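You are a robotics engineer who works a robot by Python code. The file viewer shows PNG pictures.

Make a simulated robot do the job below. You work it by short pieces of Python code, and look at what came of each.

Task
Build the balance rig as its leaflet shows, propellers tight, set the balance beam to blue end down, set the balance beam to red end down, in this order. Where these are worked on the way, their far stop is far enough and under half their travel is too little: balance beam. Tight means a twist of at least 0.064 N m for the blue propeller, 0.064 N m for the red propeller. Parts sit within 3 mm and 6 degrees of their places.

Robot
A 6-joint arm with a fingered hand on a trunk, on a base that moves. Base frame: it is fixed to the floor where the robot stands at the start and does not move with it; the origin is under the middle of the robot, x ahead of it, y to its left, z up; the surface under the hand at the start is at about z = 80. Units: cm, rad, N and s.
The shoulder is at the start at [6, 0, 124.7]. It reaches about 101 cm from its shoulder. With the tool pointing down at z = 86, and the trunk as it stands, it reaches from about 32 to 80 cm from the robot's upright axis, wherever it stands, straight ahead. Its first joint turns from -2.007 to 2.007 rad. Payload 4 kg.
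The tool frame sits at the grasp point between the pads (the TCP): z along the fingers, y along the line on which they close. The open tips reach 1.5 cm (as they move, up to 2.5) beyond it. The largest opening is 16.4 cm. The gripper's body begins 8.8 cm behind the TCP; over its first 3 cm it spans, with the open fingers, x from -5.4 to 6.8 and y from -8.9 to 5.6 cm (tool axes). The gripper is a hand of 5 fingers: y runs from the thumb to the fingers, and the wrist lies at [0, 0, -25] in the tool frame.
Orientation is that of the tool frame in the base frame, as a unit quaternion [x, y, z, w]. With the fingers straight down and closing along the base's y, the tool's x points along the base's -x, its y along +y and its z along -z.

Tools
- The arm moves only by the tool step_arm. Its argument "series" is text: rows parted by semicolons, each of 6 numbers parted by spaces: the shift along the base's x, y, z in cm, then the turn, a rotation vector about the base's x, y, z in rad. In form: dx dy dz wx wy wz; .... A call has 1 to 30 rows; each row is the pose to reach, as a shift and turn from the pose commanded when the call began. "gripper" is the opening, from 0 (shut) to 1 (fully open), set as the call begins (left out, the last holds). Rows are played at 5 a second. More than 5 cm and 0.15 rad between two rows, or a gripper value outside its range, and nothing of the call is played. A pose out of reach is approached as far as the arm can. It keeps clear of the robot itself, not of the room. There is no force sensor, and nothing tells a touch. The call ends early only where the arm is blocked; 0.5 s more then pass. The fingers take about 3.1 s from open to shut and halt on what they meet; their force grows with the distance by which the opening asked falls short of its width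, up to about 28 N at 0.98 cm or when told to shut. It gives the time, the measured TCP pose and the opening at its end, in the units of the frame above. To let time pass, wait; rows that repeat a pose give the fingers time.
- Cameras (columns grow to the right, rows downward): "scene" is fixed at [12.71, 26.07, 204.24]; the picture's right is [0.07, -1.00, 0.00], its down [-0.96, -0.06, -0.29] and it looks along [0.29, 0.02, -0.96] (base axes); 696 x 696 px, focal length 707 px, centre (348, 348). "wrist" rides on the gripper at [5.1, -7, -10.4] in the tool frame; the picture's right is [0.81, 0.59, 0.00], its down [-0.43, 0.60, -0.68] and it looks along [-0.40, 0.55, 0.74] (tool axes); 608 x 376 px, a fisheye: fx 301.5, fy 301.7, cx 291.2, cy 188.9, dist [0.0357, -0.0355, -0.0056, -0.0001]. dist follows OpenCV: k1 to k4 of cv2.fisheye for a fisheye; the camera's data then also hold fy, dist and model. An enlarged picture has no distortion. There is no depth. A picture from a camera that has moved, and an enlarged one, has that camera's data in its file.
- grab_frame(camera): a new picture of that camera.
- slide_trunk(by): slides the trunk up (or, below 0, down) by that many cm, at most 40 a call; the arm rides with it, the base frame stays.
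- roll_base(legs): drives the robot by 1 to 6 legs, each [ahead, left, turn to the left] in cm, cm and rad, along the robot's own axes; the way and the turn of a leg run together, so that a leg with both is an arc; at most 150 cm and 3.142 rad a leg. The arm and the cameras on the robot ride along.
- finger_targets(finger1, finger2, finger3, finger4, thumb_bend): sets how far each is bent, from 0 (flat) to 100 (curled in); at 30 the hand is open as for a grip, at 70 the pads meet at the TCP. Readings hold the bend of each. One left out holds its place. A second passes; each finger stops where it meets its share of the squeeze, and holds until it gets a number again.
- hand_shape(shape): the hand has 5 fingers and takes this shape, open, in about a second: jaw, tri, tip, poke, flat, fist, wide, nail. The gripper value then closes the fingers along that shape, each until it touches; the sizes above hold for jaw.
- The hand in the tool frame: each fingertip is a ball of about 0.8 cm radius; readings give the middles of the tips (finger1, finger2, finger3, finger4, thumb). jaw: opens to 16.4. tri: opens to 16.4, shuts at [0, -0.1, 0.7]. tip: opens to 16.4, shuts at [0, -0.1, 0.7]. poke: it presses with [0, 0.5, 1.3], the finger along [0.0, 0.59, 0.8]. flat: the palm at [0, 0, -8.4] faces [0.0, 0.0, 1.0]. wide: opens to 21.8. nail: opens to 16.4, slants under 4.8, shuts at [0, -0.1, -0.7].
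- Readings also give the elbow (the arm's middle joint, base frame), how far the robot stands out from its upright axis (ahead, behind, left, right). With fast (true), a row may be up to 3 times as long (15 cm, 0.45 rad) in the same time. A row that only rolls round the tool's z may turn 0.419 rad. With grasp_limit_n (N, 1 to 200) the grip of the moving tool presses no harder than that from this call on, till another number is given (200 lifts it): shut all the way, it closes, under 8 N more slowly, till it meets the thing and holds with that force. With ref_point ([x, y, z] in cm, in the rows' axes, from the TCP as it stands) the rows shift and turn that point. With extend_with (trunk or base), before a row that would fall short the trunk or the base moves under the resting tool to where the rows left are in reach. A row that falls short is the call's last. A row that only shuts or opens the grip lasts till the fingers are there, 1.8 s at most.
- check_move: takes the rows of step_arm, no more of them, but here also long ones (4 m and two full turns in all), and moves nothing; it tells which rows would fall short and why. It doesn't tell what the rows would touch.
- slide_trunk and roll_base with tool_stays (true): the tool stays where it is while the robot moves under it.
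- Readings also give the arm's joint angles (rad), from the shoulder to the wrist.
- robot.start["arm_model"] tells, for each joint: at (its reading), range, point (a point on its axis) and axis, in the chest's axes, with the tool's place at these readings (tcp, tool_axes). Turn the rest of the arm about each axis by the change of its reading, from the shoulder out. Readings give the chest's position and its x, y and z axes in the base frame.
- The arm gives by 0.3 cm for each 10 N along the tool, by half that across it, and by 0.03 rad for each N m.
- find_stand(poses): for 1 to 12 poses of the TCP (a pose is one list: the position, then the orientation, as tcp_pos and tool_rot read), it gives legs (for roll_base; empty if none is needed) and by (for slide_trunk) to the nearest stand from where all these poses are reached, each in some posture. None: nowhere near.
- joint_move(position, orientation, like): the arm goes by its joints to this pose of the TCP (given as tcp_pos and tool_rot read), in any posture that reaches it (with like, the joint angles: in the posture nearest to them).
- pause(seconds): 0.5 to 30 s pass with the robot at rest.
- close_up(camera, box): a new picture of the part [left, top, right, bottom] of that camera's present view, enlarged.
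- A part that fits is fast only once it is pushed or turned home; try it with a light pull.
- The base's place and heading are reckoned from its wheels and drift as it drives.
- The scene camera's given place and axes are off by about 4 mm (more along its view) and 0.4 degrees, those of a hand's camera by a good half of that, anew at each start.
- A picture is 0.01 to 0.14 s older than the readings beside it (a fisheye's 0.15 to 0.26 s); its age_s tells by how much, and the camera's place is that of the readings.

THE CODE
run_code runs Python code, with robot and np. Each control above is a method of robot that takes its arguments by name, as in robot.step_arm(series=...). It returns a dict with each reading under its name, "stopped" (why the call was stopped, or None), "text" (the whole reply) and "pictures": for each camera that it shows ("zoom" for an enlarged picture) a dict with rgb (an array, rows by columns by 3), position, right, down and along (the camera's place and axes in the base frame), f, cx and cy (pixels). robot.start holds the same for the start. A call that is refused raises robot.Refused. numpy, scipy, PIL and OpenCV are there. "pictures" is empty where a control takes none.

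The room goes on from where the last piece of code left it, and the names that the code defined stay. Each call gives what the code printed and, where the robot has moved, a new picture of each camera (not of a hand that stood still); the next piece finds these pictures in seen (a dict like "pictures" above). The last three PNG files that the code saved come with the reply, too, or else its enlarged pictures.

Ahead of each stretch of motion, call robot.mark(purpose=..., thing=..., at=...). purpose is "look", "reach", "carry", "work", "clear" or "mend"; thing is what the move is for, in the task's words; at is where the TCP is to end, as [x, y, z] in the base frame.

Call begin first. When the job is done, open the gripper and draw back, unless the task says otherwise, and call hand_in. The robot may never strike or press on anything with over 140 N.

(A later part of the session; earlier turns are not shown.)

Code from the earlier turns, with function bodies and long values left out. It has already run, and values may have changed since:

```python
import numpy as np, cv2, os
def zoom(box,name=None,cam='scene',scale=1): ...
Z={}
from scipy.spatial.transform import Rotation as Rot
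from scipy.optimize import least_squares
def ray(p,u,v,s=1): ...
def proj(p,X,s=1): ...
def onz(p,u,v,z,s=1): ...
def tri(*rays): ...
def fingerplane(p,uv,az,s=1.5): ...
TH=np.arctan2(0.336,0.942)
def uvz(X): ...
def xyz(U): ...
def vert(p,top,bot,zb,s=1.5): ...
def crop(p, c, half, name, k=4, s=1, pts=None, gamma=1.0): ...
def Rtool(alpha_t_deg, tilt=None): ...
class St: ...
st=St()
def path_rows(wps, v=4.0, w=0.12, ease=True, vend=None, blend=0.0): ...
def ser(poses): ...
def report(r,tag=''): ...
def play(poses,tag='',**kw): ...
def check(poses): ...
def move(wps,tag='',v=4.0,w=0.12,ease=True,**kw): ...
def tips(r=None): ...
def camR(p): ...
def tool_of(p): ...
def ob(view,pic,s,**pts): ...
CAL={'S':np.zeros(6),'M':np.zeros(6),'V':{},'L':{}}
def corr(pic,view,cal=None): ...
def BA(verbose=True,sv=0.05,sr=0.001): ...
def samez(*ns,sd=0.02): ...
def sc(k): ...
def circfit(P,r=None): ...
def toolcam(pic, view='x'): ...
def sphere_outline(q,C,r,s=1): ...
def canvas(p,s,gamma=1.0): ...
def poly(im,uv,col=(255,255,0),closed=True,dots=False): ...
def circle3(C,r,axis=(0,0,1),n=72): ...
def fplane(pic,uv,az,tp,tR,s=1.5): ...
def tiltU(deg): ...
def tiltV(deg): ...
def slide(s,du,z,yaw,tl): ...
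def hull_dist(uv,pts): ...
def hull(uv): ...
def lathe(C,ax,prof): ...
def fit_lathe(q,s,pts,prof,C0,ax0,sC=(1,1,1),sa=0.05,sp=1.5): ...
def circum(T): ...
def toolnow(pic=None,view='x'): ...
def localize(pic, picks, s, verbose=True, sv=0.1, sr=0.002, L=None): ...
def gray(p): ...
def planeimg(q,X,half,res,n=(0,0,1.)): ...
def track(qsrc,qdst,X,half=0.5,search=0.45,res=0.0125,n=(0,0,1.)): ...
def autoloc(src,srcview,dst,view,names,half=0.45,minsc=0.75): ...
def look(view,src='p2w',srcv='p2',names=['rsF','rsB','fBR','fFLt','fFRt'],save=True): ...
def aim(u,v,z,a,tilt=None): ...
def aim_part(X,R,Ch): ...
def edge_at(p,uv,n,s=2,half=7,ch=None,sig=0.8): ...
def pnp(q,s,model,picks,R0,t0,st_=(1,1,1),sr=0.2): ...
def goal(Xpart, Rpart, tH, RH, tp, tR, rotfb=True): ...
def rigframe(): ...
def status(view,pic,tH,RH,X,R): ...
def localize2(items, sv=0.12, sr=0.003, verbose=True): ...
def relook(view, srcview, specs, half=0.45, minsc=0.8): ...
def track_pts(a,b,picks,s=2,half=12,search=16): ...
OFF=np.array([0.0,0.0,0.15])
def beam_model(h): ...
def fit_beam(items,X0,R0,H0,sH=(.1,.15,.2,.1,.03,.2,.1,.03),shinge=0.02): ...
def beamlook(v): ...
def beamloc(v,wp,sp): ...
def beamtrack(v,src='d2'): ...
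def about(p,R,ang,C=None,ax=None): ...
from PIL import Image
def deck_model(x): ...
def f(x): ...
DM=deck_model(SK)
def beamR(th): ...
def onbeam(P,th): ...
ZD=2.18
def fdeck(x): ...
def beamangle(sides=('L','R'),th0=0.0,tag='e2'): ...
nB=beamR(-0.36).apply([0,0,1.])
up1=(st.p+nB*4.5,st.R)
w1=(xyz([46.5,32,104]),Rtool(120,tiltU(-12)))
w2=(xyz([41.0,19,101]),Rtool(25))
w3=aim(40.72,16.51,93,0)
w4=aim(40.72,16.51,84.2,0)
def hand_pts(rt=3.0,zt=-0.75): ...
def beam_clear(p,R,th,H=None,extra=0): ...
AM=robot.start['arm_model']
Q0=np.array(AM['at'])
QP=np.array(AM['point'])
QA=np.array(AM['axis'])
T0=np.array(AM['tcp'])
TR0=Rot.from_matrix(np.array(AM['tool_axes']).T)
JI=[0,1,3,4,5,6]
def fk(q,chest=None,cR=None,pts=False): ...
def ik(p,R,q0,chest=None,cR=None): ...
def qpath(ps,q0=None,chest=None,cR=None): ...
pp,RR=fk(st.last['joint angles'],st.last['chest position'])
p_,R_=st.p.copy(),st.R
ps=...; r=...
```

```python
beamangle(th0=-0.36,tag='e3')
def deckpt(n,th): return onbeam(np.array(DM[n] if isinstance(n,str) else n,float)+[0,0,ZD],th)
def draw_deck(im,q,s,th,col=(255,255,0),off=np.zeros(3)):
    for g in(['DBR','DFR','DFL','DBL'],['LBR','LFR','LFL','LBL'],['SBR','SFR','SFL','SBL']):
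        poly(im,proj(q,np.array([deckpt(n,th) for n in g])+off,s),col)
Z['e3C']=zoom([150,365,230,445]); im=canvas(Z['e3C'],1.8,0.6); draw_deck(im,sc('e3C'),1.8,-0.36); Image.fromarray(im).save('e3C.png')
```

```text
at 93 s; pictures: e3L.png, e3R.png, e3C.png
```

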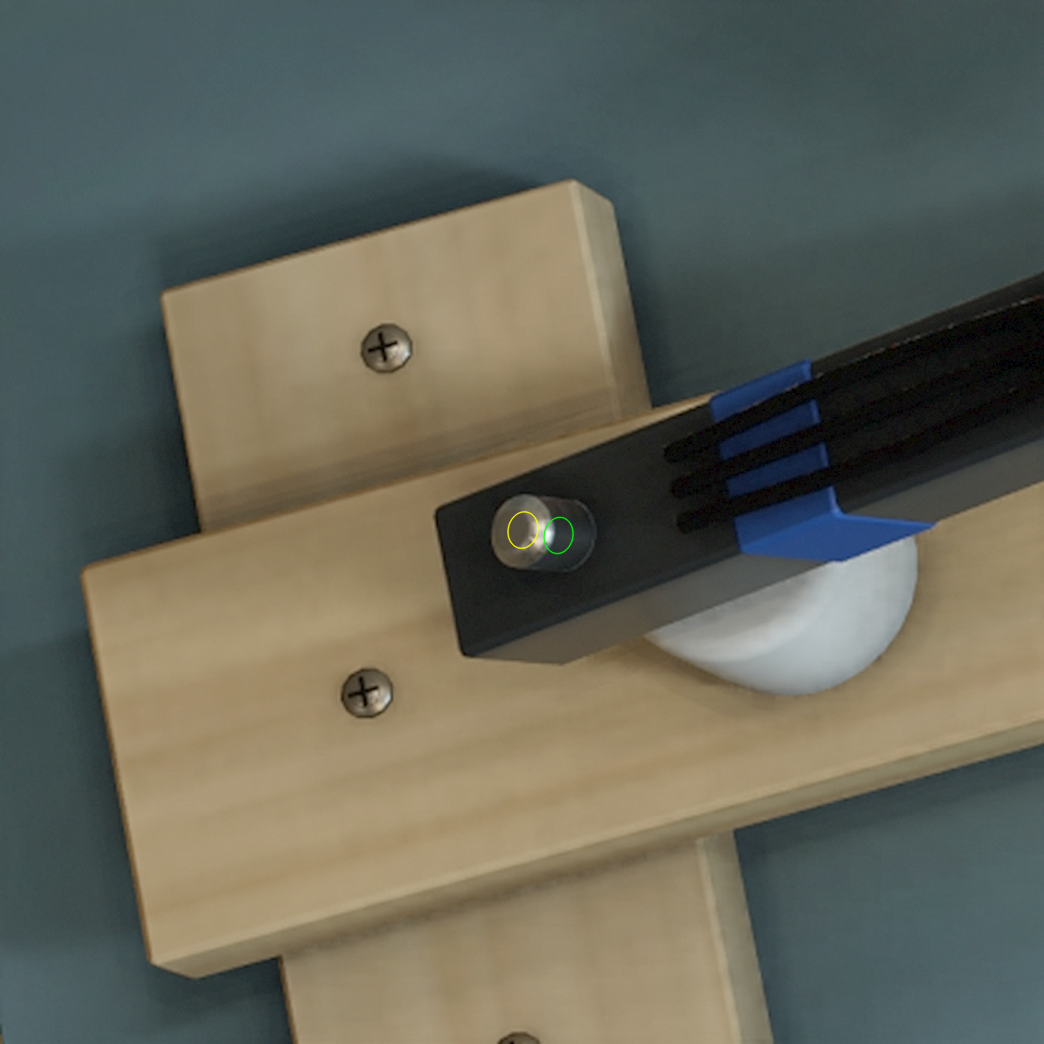

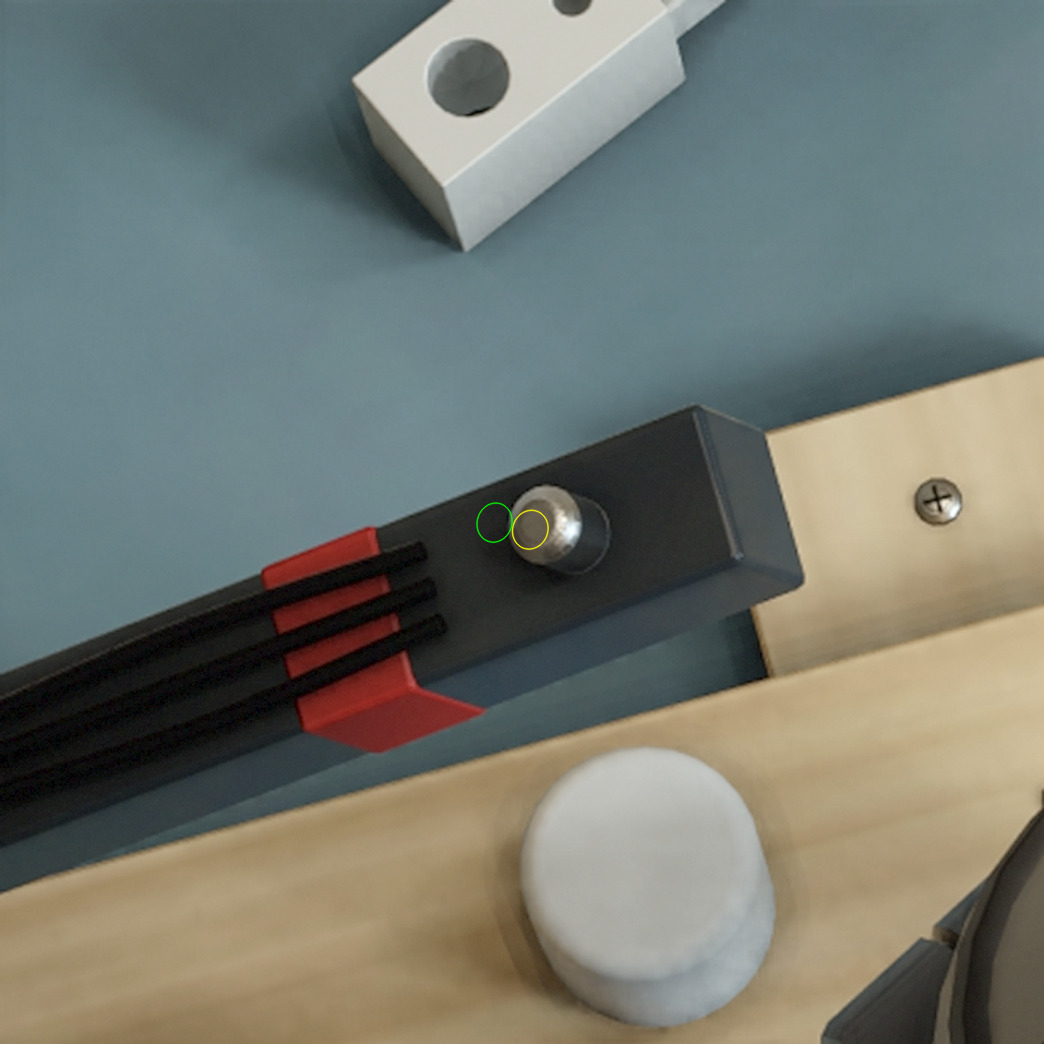

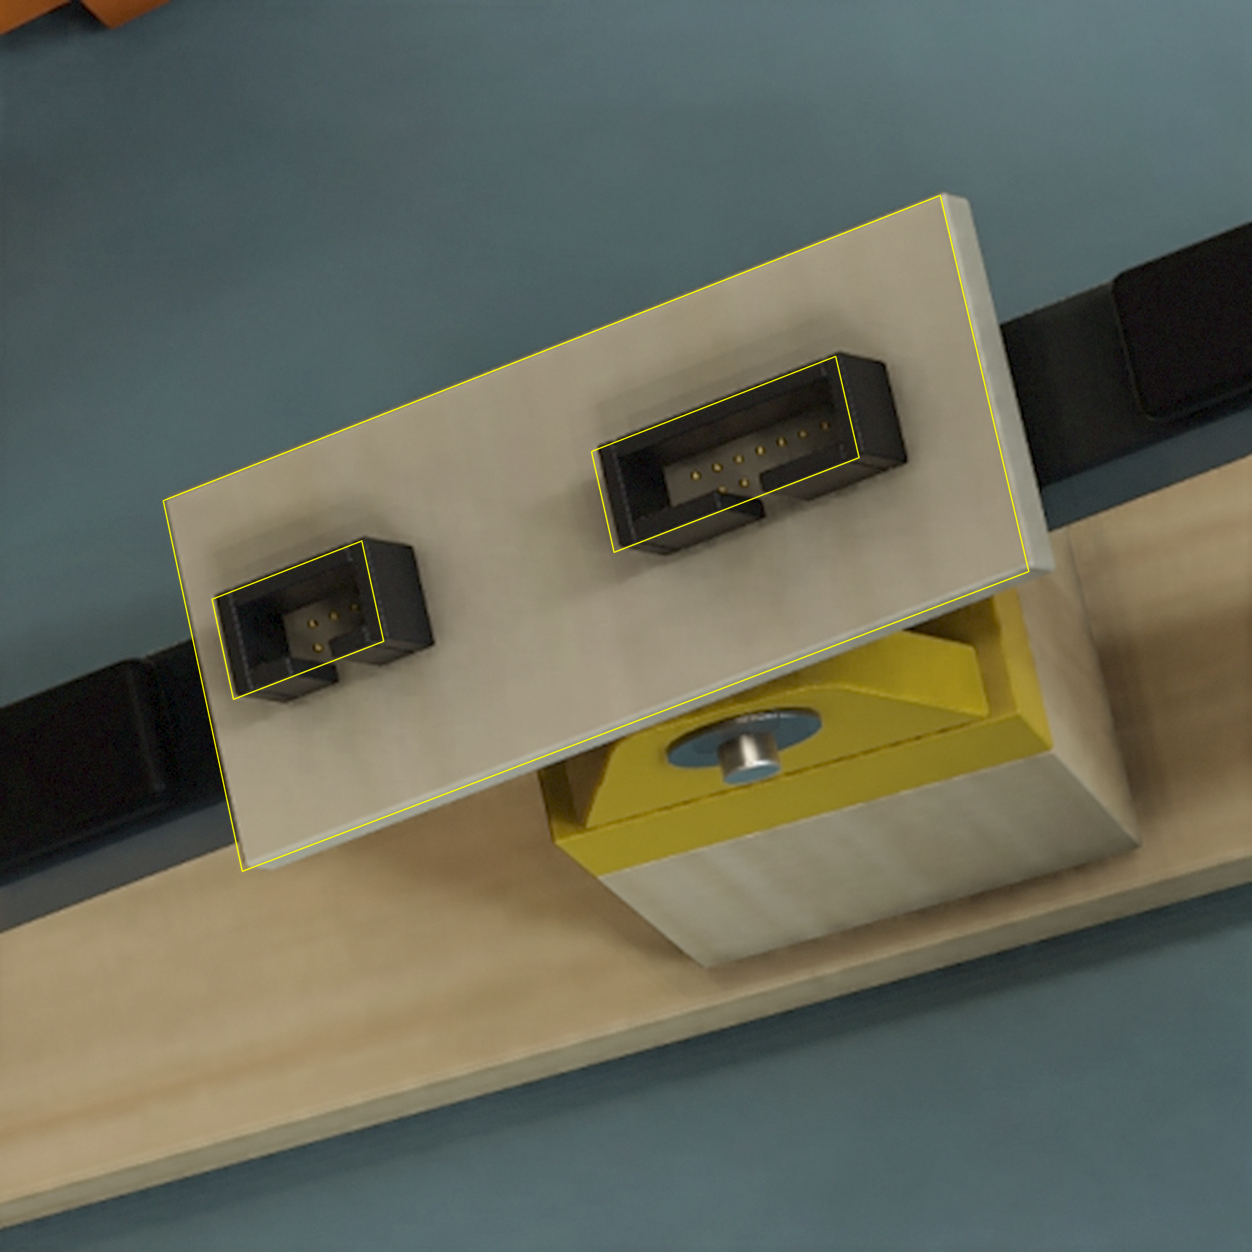

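```python
Z['f1z']=zoom([245,105,325,185],cam='wrist'); Z['f1b']=zoom([355,10,475,130],cam='wrist')
for k,n in(('f1z','a.png'),('f1b','b.png')):
    im=canvas(Z[k],2,0.55); q=corr(Z[k],'none')
    for nm in('pBL','pFL','pFR','pp1','pp2','pp3','pp4','bBL','bFL','bFR','bp1','bp2','bp3','bp4','uFL','uBR'):
        uv=proj(q,CAL['L'][nm],2)
        if 0<uv[0]<1216 and 0<uv[1]<1216:
            poly(im,uv,(0,255,0),dots=True); cv2.putText(im,nm,(int(uv[0])+6,int(uv[1])-6),0,0.5,(0,255,0),1,cv2.LINE_AA)
    Image.fromarray(im).save(n)
```

```text
at 93 s; pictures: a.png, b.png
```

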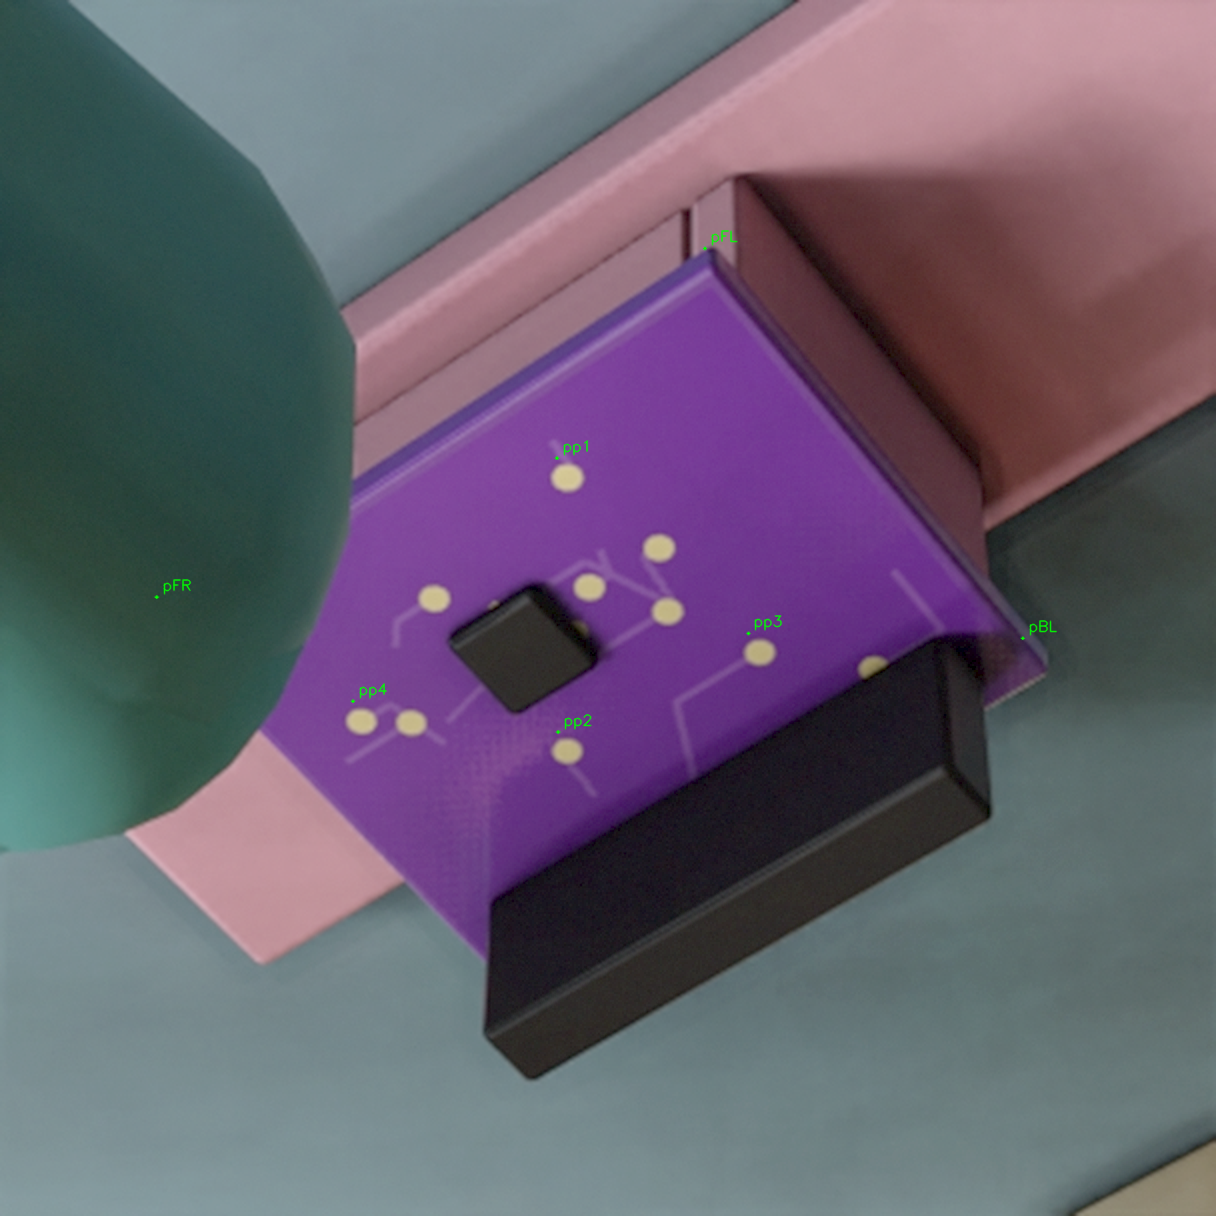

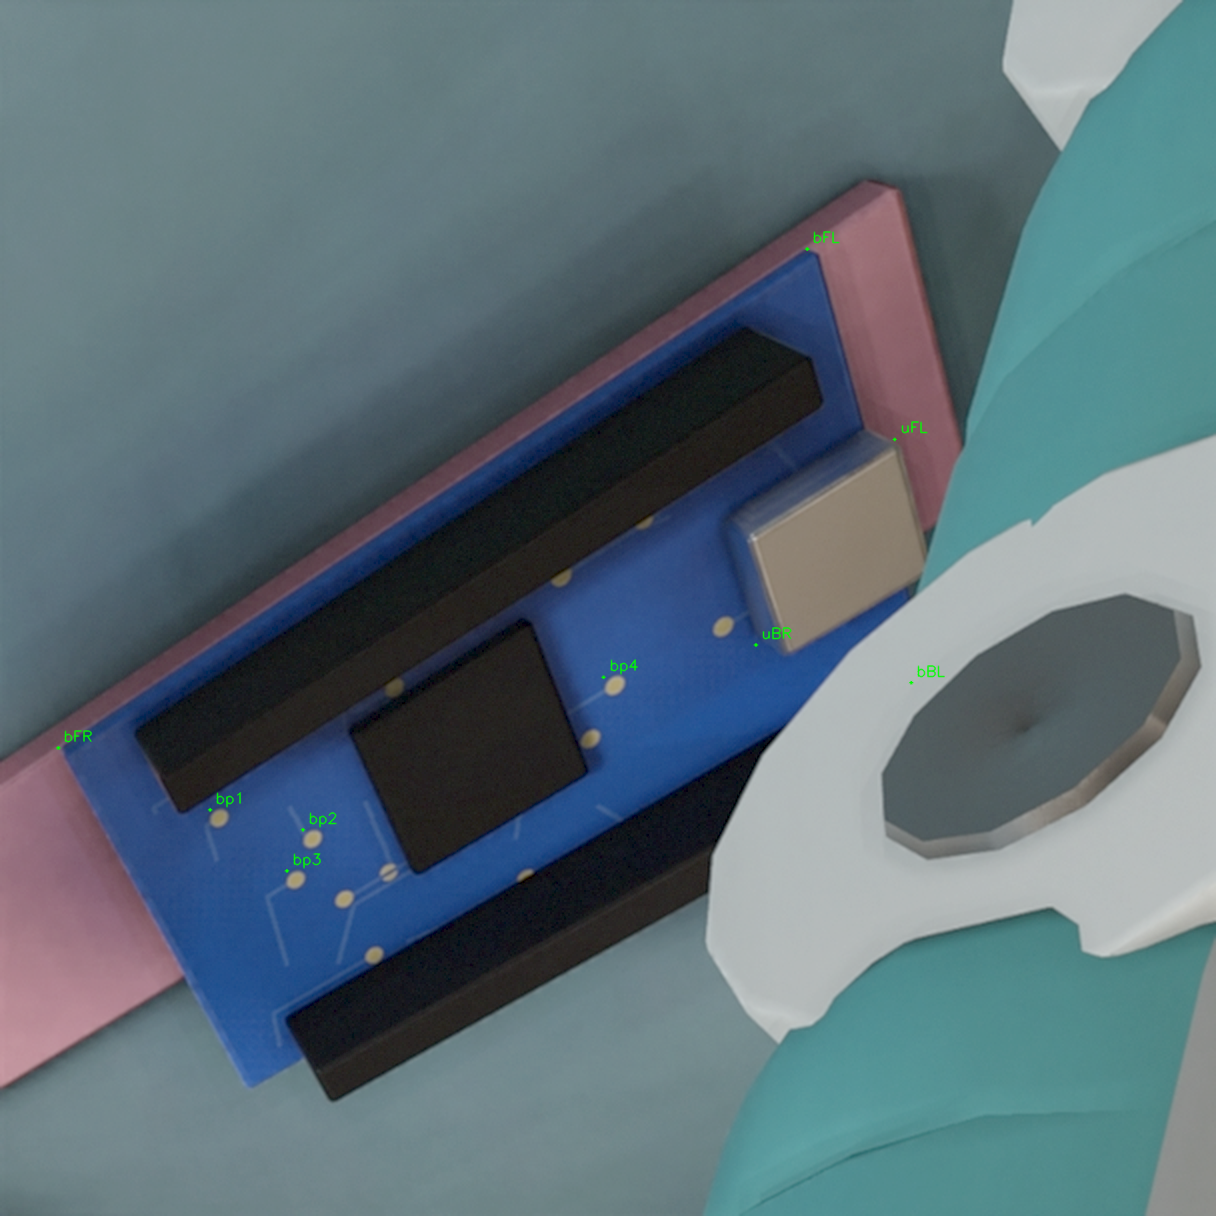

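```python
def blob(pic,uv,s=2,rad=9):
    # centroid of a bright pad near uv (given at scale s); returns uv at scale 1
    g=pic['rgb'].astype(float); g=g[...,1]+0.5*g[...,0]
    c=(np.array(uv,float)+.5)/s-.5
    for it in range(3):
        x0,y0=int(round(c[0])),int(round(c[1])); w=g[y0-rad:y0+rad+1,x0-rad:x0+rad+1]
        yy,xx=np.mgrid[-rad:rad+1,-rad:rad+1]; m=(xx**2+yy**2<=rad**2)
        lo=np.percentile(w[m],15); hi=np.percentile(w[m],97); ww=np.clip((w-(lo+0.35*(hi-lo)))/(0.3*(hi-lo)),0,1)*m
        c=np.array([x0+(ww*xx).sum()/ww.sum(),y0+(ww*yy).sum()/ww.sum()])
    return c
pd={'pp1':(567,478),'pp2':(567,751),'pp3':(759,653),'pp4':(361,721),'pp5':(411,723),'pp6':(434,598),'pp7':(590,587),'pp8':(659,548),'pp9':(667,611)}
bd={'bp1':(219,818),'bp2':(313,839),'bp3':(296,880),'bp4':(615,685),'bp5':(344,899),'bp6':(374,955),'bp7':(723,627),'bp8':(591,738)}
pu={k:blob(Z['f1z'],v,rad=11) for k,v in pd.items()}; bu={k:blob(Z['f1b'],v,rad=8) for k,v in bd.items()}
L=CAL['L']; kp=['pp1','pp2','pp3','pp4']; kb=['bp1','bp2','bp3','bp4']
CAL['V']['f1']=localize2([(Z['f1z'],np.array([L[k] for k in kp]),np.array([pu[k] for k in kp])),(Z['f1b'],np.array([L[k] for k in kb]),np.array([bu[k] for k in kb]))])
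q=corr(Z['f1z'],'f1'); qb=corr(Z['f1b'],'f1'); zp=L['pp1'][2]; zb=L['bp1'][2]
for k in pu: L[k]=onz(q,*pu[k],zp)
for k in bu: L[k]=onz(qb,*bu[k],zb)
print('purple FL top',uvz(onz(q,712,275,zp,2)),'BL',uvz(onz(q,1047,676,zp,2)),'right edge',uvz(onz(q,262,731,zp,2)),uvz(onz(q,485,958,zp,2)),'front edge',uvz(onz(q,355,503,zp,2)))
print('thick',vert(q,(712,275),(712,248),zp-0.16,2))
print('header',vert(q,(945,768),(938,635),zp,2),vert(q,(485,1033),(490,903),zp,2))
hz=zp+0.85
print([uvz(onz(q,*x,hz,2)) for x in((945,768),(992,815),(531,1081),(485,1033))])
print('block',[uvz(onz(q,*x,80.45,2)) for x in((740,175),(981,470),(690,207))],'foam',uvz(onz(q,262,964,80.45,2)))
print('blue',[uvz(onz(qb,*x,zb,2)) for x in((818,256),(66,753),(247,1088))])
tp,tR=toolnow(Z['f1z'],'f1'); print('tool',uvz(tp),uvz(tp-st.p),uvz((tR*Rtool(0).inv()).as_rotvec()))
im=canvas(Z['boards'],1.8,0.7); qs=sc('boards')
for k in list(pu)+list(bu): poly(im,proj(qs,L[k],1.8),(255,0,0),dots=True)
Image.fromarray(im[400:850,200:1050]).resize((1700,900),Image.LANCZOS).save('a.png')
for nm,x in(('pFL',(792,622)),('pFR',(932,584)),('pBR',(901,468)),('pBL',(760,507)),('bFL',(287,791)),('bFR',(549,718)),('bBR',(505,554)),('bBL',(244,628))): print(nm,uvz(onz(qs,*x,zp,1.8)))
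```

```text
loc n 8 [-0.035 -0.021 -0.096] [ 0.482 -0.651  0.502] res max 0.42 med 0.17
purple FL top [39.545 17.675 81.459] BL [41.507 17.695 81.459] right edge [40.077 15.334 81.459] [41.344 15.341 81.459] front edge [39.538 16.192 81.459]
thick (array([39.54 , 17.679, 81.299]), np.float64(0.1722976036336803), [0.0, 0.0])
header (array([41.141, 17.484, 81.459]), np.float64(0.7733704707802218), [0.004, 0.004]) (array([41.153, 15.513, 81.459]), np.float64(0.7404149469803656), [0.004, 0.004])
[array([41.088, 17.506, 82.309]), array([41.341, 17.525, 82.309]), array([41.357, 15.574, 82.309]), array([41.089, 15.578, 82.309])]
block [array([39.761, 17.641, 80.45 ]), array([41.236, 17.656, 80.45 ]), array([39.759, 17.429, 80.45 ])] foam [41.462 14.084 80.45 ]
blue [array([39.115, 26.169, 81.439]), array([39.111, 21.816, 81.439]), array([41.877, 21.806, 81.439])]
tool [40.616 16.792 83.802] [-0.104  0.282 -0.248] [-0. -0. -0.]
pFL [39.571 17.682 81.459]
pFR [39.551 15.349 81.459]
pBR [41.501 15.322 81.459]
pBL [41.507 17.685 81.459]
bFL [39.15  26.169 81.459]
bFR [39.14  21.84  81.459]
bBR [41.886 21.844 81.459]
bBL [41.868 26.188 81.459]
at 93 s; pictures: a.png
```

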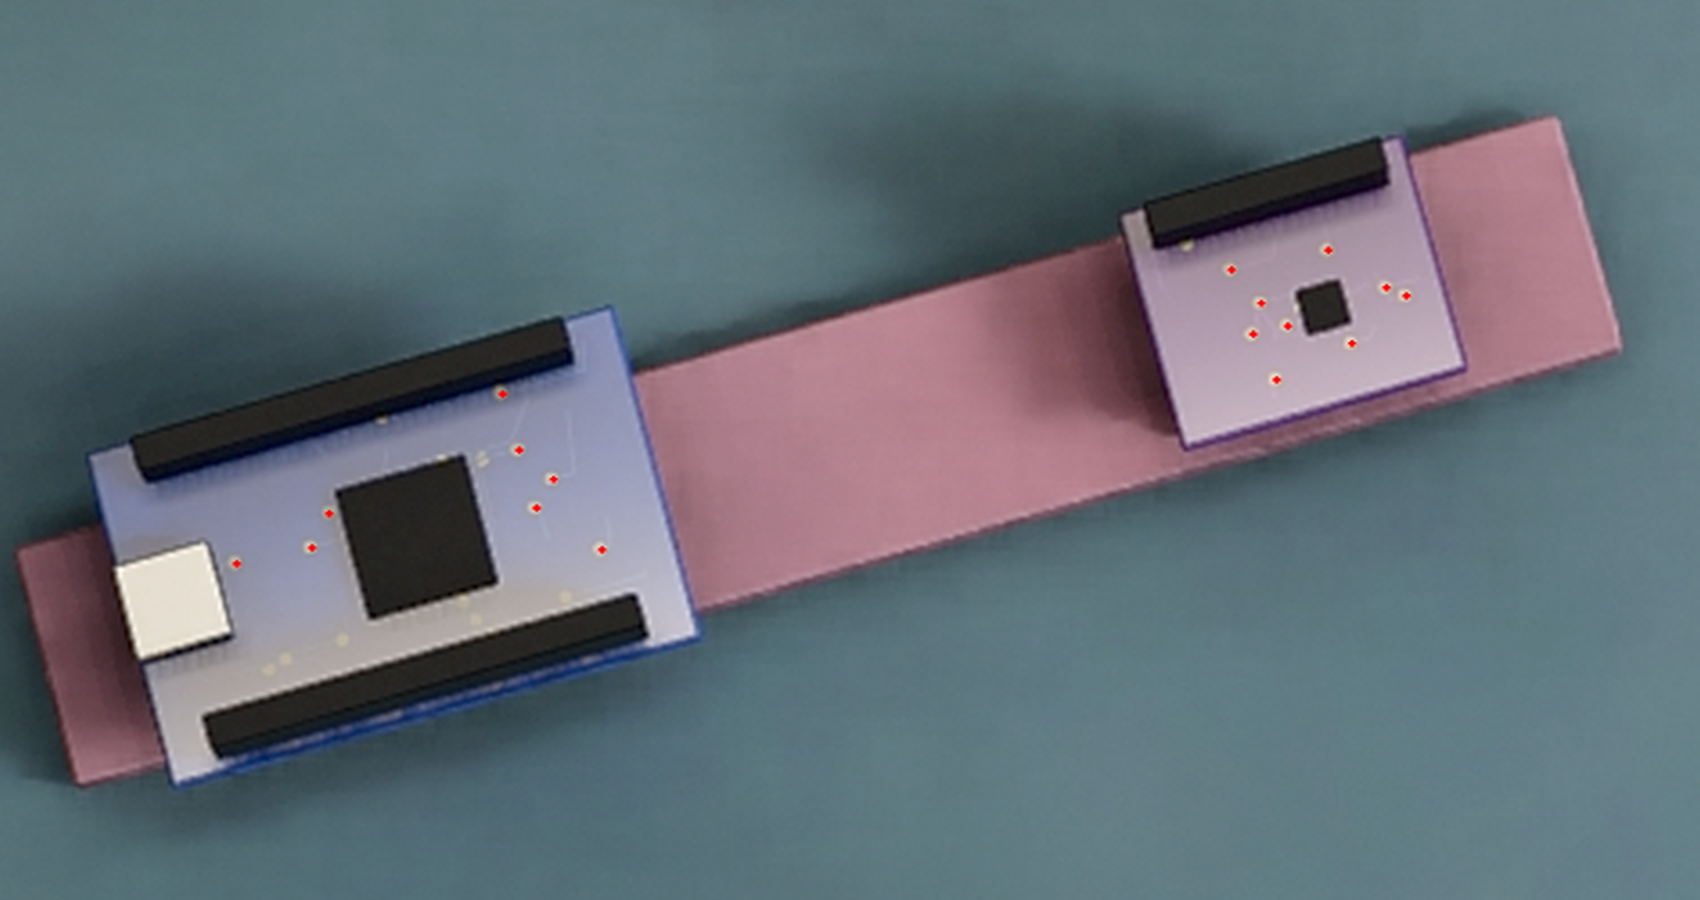

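```python
PC=xyz([40.525,16.51,zp]); BC=xyz([40.503,24.0,zb]); RT=Rot.from_rotvec([0,0,TH])
PM={k:RT.inv().apply(L[k]-PC) for k in pu}; BM={k:RT.inv().apply(L[k]-BC) for k in bu}
tgt=xyz([40.71,16.51,80.66])
robot.mark(purpose='reach',thing='purple board',at=tgt.round(1).tolist())
r=move([(st.p+(tgt-tp)+[0,0,-0.05],Rtool(0))],'down purple',v=1.5); tips()
def dots(pic,q,pts,rad=11,search=60):
    # find pads near their predicted places: first a common shift, then each one
    g=pic['rgb'].astype(np.float32); g=g[...,1]+0.5*g[...,0]
    dog=cv2.GaussianBlur(g,(0,0),rad*0.4)-cv2.GaussianBlur(g,(0,0),rad*0.9)
    uv=np.atleast_2d(proj(q,np.array(list(pts.values())))); best=(-1e9,0,0); H_,W_=g.shape
    for dy in range(-search,search+1,2):
        for dx in range(-search,search+1,2):
            x=np.clip(np.round(uv[:,0]+dx).astype(int),0,W_-1);y=np.clip(np.round(uv[:,1]+dy).astype(int),0,H_-1)
            s_=np.sqrt(np.maximum(dog[y,x],0)).sum()
            if s_>best[0]: best=(s_,dx,dy)
    out={}; vals={}
    for k,u in zip(pts,uv+best[1:]):
        if not(2*rad<u[0]<W_-2*rad and 2*rad<u[1]<H_-2*rad): continue
        c=blob(pic,u,1,rad)
        if np.all(np.isfinite(c)) and np.linalg.norm(c-u)<rad*0.8: out[k]=c; vals[k]=dog[int(round(c[1])),int(round(c[0]))]
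    m=np.percentile(list(vals.values()),75)
    return {k:v for k,v in out.items() if vals[k]>0.6*m}
Z['f2z']=zoom([245,130,345,230],cam='wrist')
d=dots(Z['f2z'],corr(Z['f2z'],'none'),{k:L[k] for k in pu}); print(list(d))
CAL['V']['f2']=localize2([(Z['f2z'],np.array([L[k] for k in d]),np.array(list(d.values())))])
tp,tR=toolnow(Z['f2z'],'f2'); print('tool',uvz(tp),uvz(tp-st.p),uvz((tR*Rtool(0).inv()).as_rotvec()))
im=canvas(Z['f2z'],1.5,0.6)
for k in d: poly(im,(d[k]+.5)*1.5-.5,(255,0,0),dots=True)
Image.fromarray(im).save('a.png')
```

```text
down purple t 94.6 stopped None uvz [40.737 16.1   81.14 ] err(uvz) [-0.077 -0.128  0.282] rot err [-0.001  0.002 -0.002] open 4.18
tips [[10.98, -3.5, -0.72], [1.76, 2.32, -0.83], [-1.68, 2.37, -0.73], [-11.1, -3.57, -0.89], [0.02, -2.92, -0.66]] r [11.524  2.912  2.905 11.66   2.92 ] bend [3.0, 64.0, 64.0, 0.0, 54.0] q [-0.817, 0.84, 0.0, 2.138, 0.009, 0.164, 0.466]
['pp1', 'pp2', 'pp3', 'pp4', 'pp5', 'pp6', 'pp7', 'pp8', 'pp9']
loc n 9 [-0.043 -0.021 -0.022] [ 0.243 -0.318  0.08 ] res max 0.07 med 0.03
tool [40.672 16.123 80.903] [-0.142 -0.105  0.045] [-0.001  0.001  0.   ]
at 95 s; pictures: scene, wrist, a.png
```

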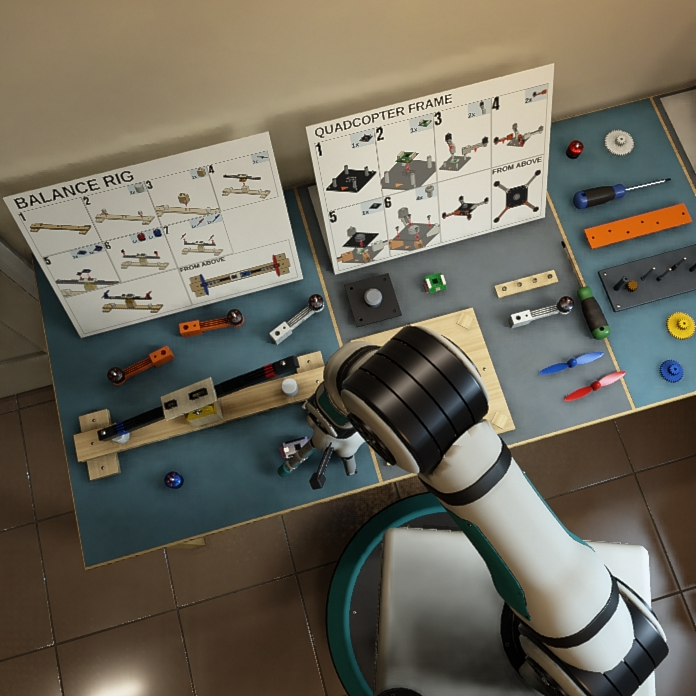

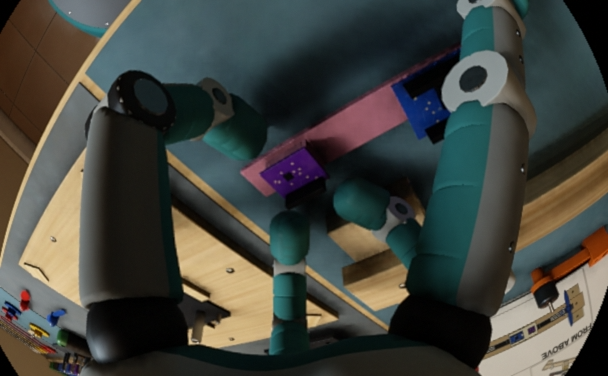

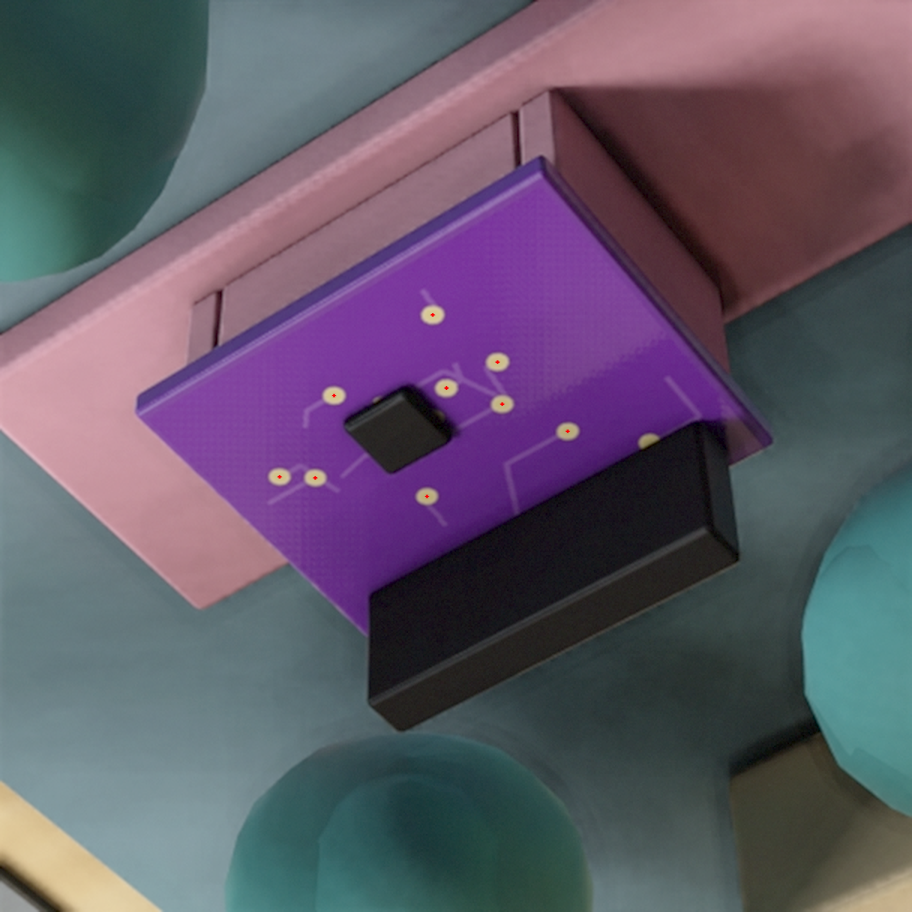

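```python
r=play([(xyz([40.81,16.38,80.72]),Rtool(0)),(xyz([40.81,16.52,80.6]),Rtool(0))],'centre')
def lookP(v,box=[245,130,345,230],pts=None,rad=11):
    pts=pts or {k:L[k] for k in pu}
    Z[v+'z']=zoom(box,cam='wrist')
    d=dots(Z[v+'z'],corr(Z[v+'z'],'none'),pts,rad); print(list(d))
    CAL['V'][v]=localize2([(Z[v+'z'],np.array([pts[k] for k in d]),np.array(list(d.values())))])
    tp,tR=toolnow(Z[v+'z'],v); print('tool',uvz(tp),uvz(tp-st.p),uvz((tR*st.R.inv()).as_rotvec())); return tp,tR
tp,tR=lookP('f3')
```

```text
centre t 95.5 stopped None uvz [40.65  16.662 80.81 ] err(uvz) [-0.16   0.142  0.21 ] rot err [ 0.     0.    -0.002] open 4.2
['pp1', 'pp2', 'pp3', 'pp4', 'pp5', 'pp6', 'pp7', 'pp8', 'pp9']
loc n 9 [ 0.016 -0.102 -0.049] [-0.351  0.354  1.658] res max 0.08 med 0.04
tool [40.714 16.471 80.727] [-0.096 -0.049  0.127] [ 0.    -0.002 -0.001]
at 95 s; pictures: scene, wrist, 288_zoom.png
```

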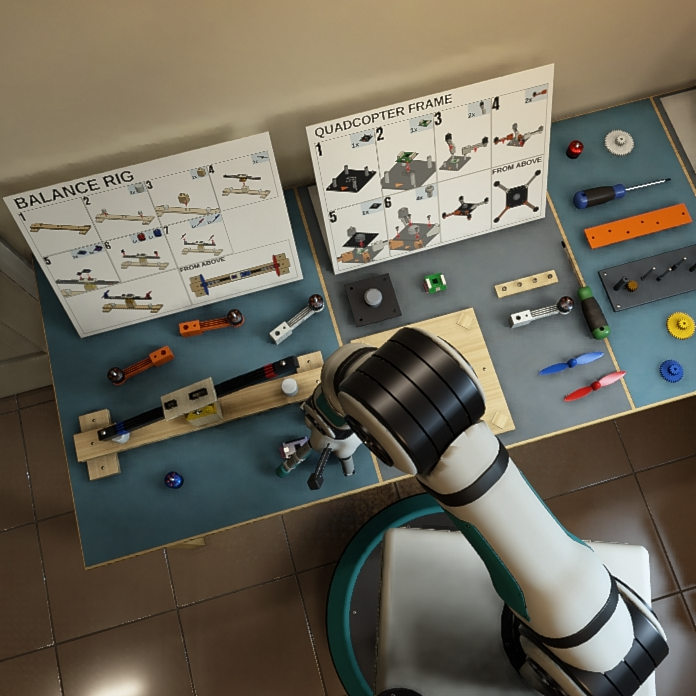

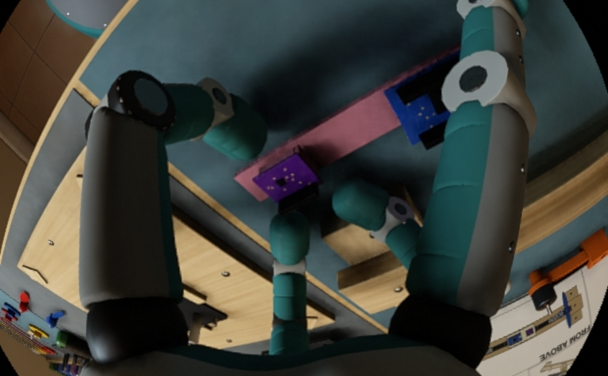

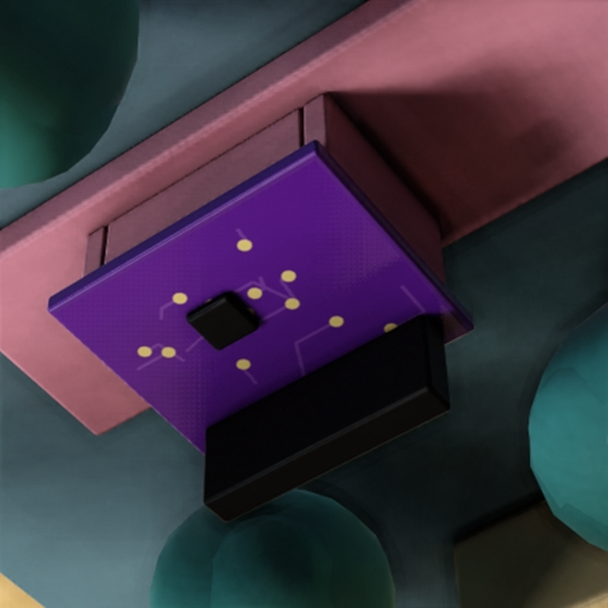

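```python
robot.mark(purpose='reach',thing='purple board',at=tp.round(1).tolist())
r=play([(st.p,st.R)],'close',gripper=0.0); tips()
r=robot.finger_targets(finger1=0,finger4=0); report(r,'spread'); tips()
Z['f4z']=zoom([245,130,345,230],'a.png',cam='wrist',scale=1.5)
def inhand(pic,M,R0,t0,rad=11,search=60,sr=0.08,stz=0.3):
    q=toolcam(pic); d=dots(pic,q,{k:R0.apply(v)+t0 for k,v in M.items()},rad,search)
    X=np.array([M[k] for k in d]); uv=np.array(list(d.values()))
    def g(x): return np.r_[(proj(q,(R0*Rot.from_rotvec(x[3:])).apply(X)+t0+R0.apply(x[:3]))-uv).ravel()/0.1,x[:3]/stz,x[3:]/sr]
    s=least_squares(g,np.zeros(6),x_scale=[1,1,1,.1,.1,.1]); sd=np.sqrt(np.diag(np.linalg.inv(s.jac.T@s.jac)))
    print('inhand n',len(d),'shift',s.x[:3],'rot',s.x[3:],'res',np.abs(s.fun[:-6]*0.1).max().round(2),'sd',sd)
    return t0+R0.apply(s.x[:3]),R0*Rot.from_rotvec(s.x[3:])
tH0=tR.inv().apply(PC-tp); RH0=tR.inv()*RT
tH,RH=inhand(Z['f4z'],PM,RH0,tH0); print(tH0,tH)
```

```text
close t 97.2 stopped None uvz [40.64  16.633 80.78 ] err(uvz) [-0.17   0.113  0.18 ] rot err [-0.002  0.003  0.   ] open 1.93
tips [[10.02, -3.24, -0.05], [0.86, 1.41, -0.95], [-0.65, 1.39, -0.93], [-10.62, -3.46, -0.58], [-0.01, -1.62, -0.96]] r [10.531  1.652  1.534 11.169  1.62 ] bend [16.0, 73.0, 73.0, 10.0, 60.0] q [-0.827, 0.846, 0.0, 2.129, -0.005, 0.169, 0.49]
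spread t 98.1 stopped None uvz [40.574 16.508 80.75 ] err(uvz) [-0.236 -0.012  0.15 ] rot err [-0.003  0.     0.   ] open 9.82
tips [[11.12, -3.66, -1.12], [0.86, 1.41, -0.95], [-0.65, 1.39, -0.93], [-11.01, -3.68, -1.05], [-0.01, -1.62, -0.96]] r [11.707  1.652  1.534 11.609  1.62 ] bend [1.0, 73.0, 73.0, 1.0, 60.0] q [-0.827, 0.848, 0.0, 2.129, 0.009, 0.164, 0.476]
inhand n 8 shift [-0.005 -0.052  0.318] rot [ 0.025 -0.026 -0.005] res 0.07 sd [0.004 0.003 0.006 0.001 0.002 0.001]
[ 0.039 -0.187 -0.732] [-0.012 -0.192 -1.05 ]
at 98 s; pictures: scene, wrist, a.png
```

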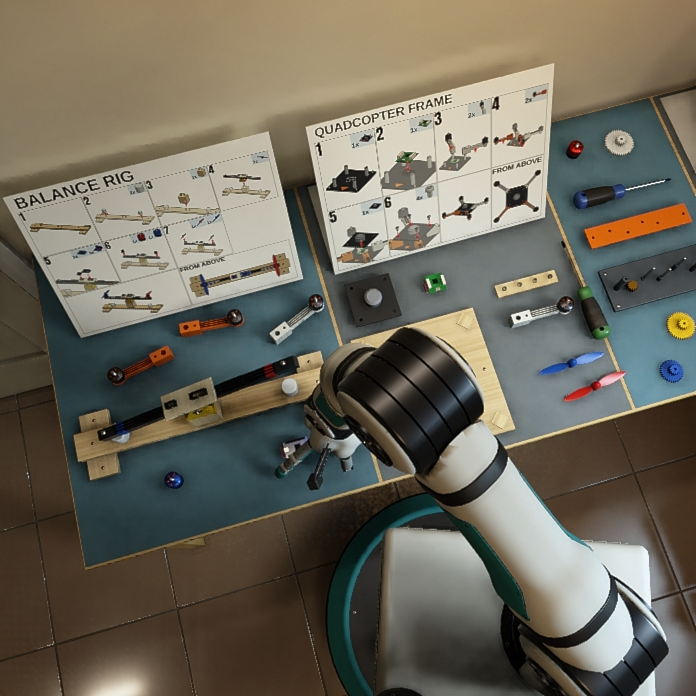

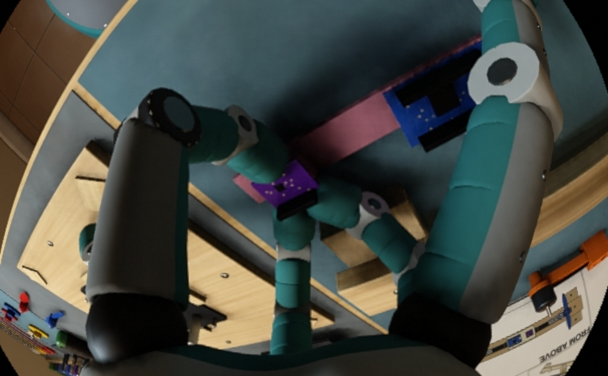

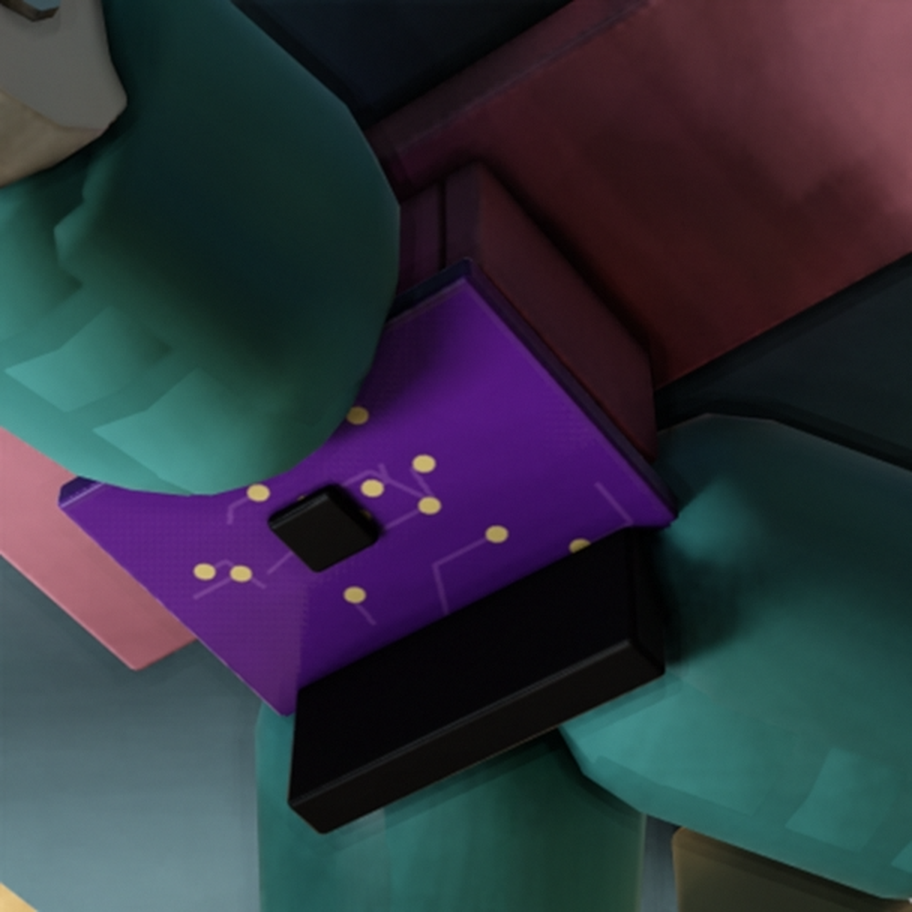

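```python
TB=-0.358
def part_at(vc,h,th,du=0,dv=0): return onbeam([du,vc+dv,ZD+h],th),beamR(th)
def tool_for(X,R,tH,RH): 
    Rt=R*RH.inv(); return X-Rt.apply(tH)-xyz(OFF),Rt
OFF=np.array([-0.03,0.0,0.15])
hov=tool_for(*part_at(2.92,2.65,TB),tH,RH); nB=beamR(TB).apply([0,0,1.])
wps=[(st.p+[0,0,3.0],st.R),(xyz([40.7,22,92]),Rtool(0,tiltU(-4))),(xyz([44.5,36,99.3]),Rtool(0,tiltU(-17))),(hov[0]+nB*3.0,hov[1]),hov]
ps=path_rows(wps[:1],v=1.5)[:-2]
p_,R_=st.p,st.R; st.p,st.R=ps[-1]; ps=ps+path_rows(wps[1:],v=3.6); st.p,st.R=p_,R_
H=np.vstack([hand_pts(1.6,-0.95),[0,0,-0.2,0.8]])
print(len(ps),[round(float(beam_clear(p,R,TB,H)[0]),1) for p,R in ps]); c=check(ps); print(c)
if c.startswith('every'):
    robot.mark(purpose='carry',thing='purple board',at=hov[0].round(1).tolist())
    r=play(ps,'hover small socket'); tips()
    Z['g1z']=zoom([245,130,345,230],'a.png',cam='wrist',scale=1.5); Z['g1w']=zoom([190,50,430,290],cam='wrist')
    tH,RH=inhand(Z['g1z'],PM,RH,tH)
    im=canvas(Z['g1w'],2,0.55); draw_deck(im,corr(Z['g1w'],'none'),2,TB); Image.fromarray(im).save('b.png')
```

```text
16 [4.2, 3.9, 3.5, 3.0, 2.5, 2.5, 1.9, 1.1, 1.1, 0.8, 2.5, 3.0, 2.6, 2.8, 1.0, -0.2]
every row is in reach
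fingertips at the last pose, as now bent (base frame): [[26.5, 65.1, 91.8], [34.7, 57.7, 95.3], [35.1, 56.4, 95.9], [33.7, 45.7, 100.0], [32.1, 56.0, 95.7]]
hover small socket t 101.8 stopped None uvz [50.528 41.645 94.76 ] err(uvz) [-0.142  0.059  0.084] rot err [ 0.001  0.004 -0.   ] open 9.91
tips [[11.22, -3.68, -1.12], [0.67, 1.38, -1.01], [-0.65, 1.39, -0.93], [-11.04, -3.61, -0.9], [0.04, -1.55, -0.74]] r [11.808  1.534  1.534 11.615  1.551] bend [0.0, 73.0, 73.0, 3.0, 60.0] q [-1.203, 1.11, 0.0, 1.033, -0.23, 1.314, 0.953]
inhand n 9 shift [-0.004  0.014 -0.002] rot [ 0.002 -0.006  0.001] res 0.15 sd [0.004 0.003 0.006 0.001 0.001 0.001]
at 102 s; pictures: scene, wrist, a.png, b.png
```

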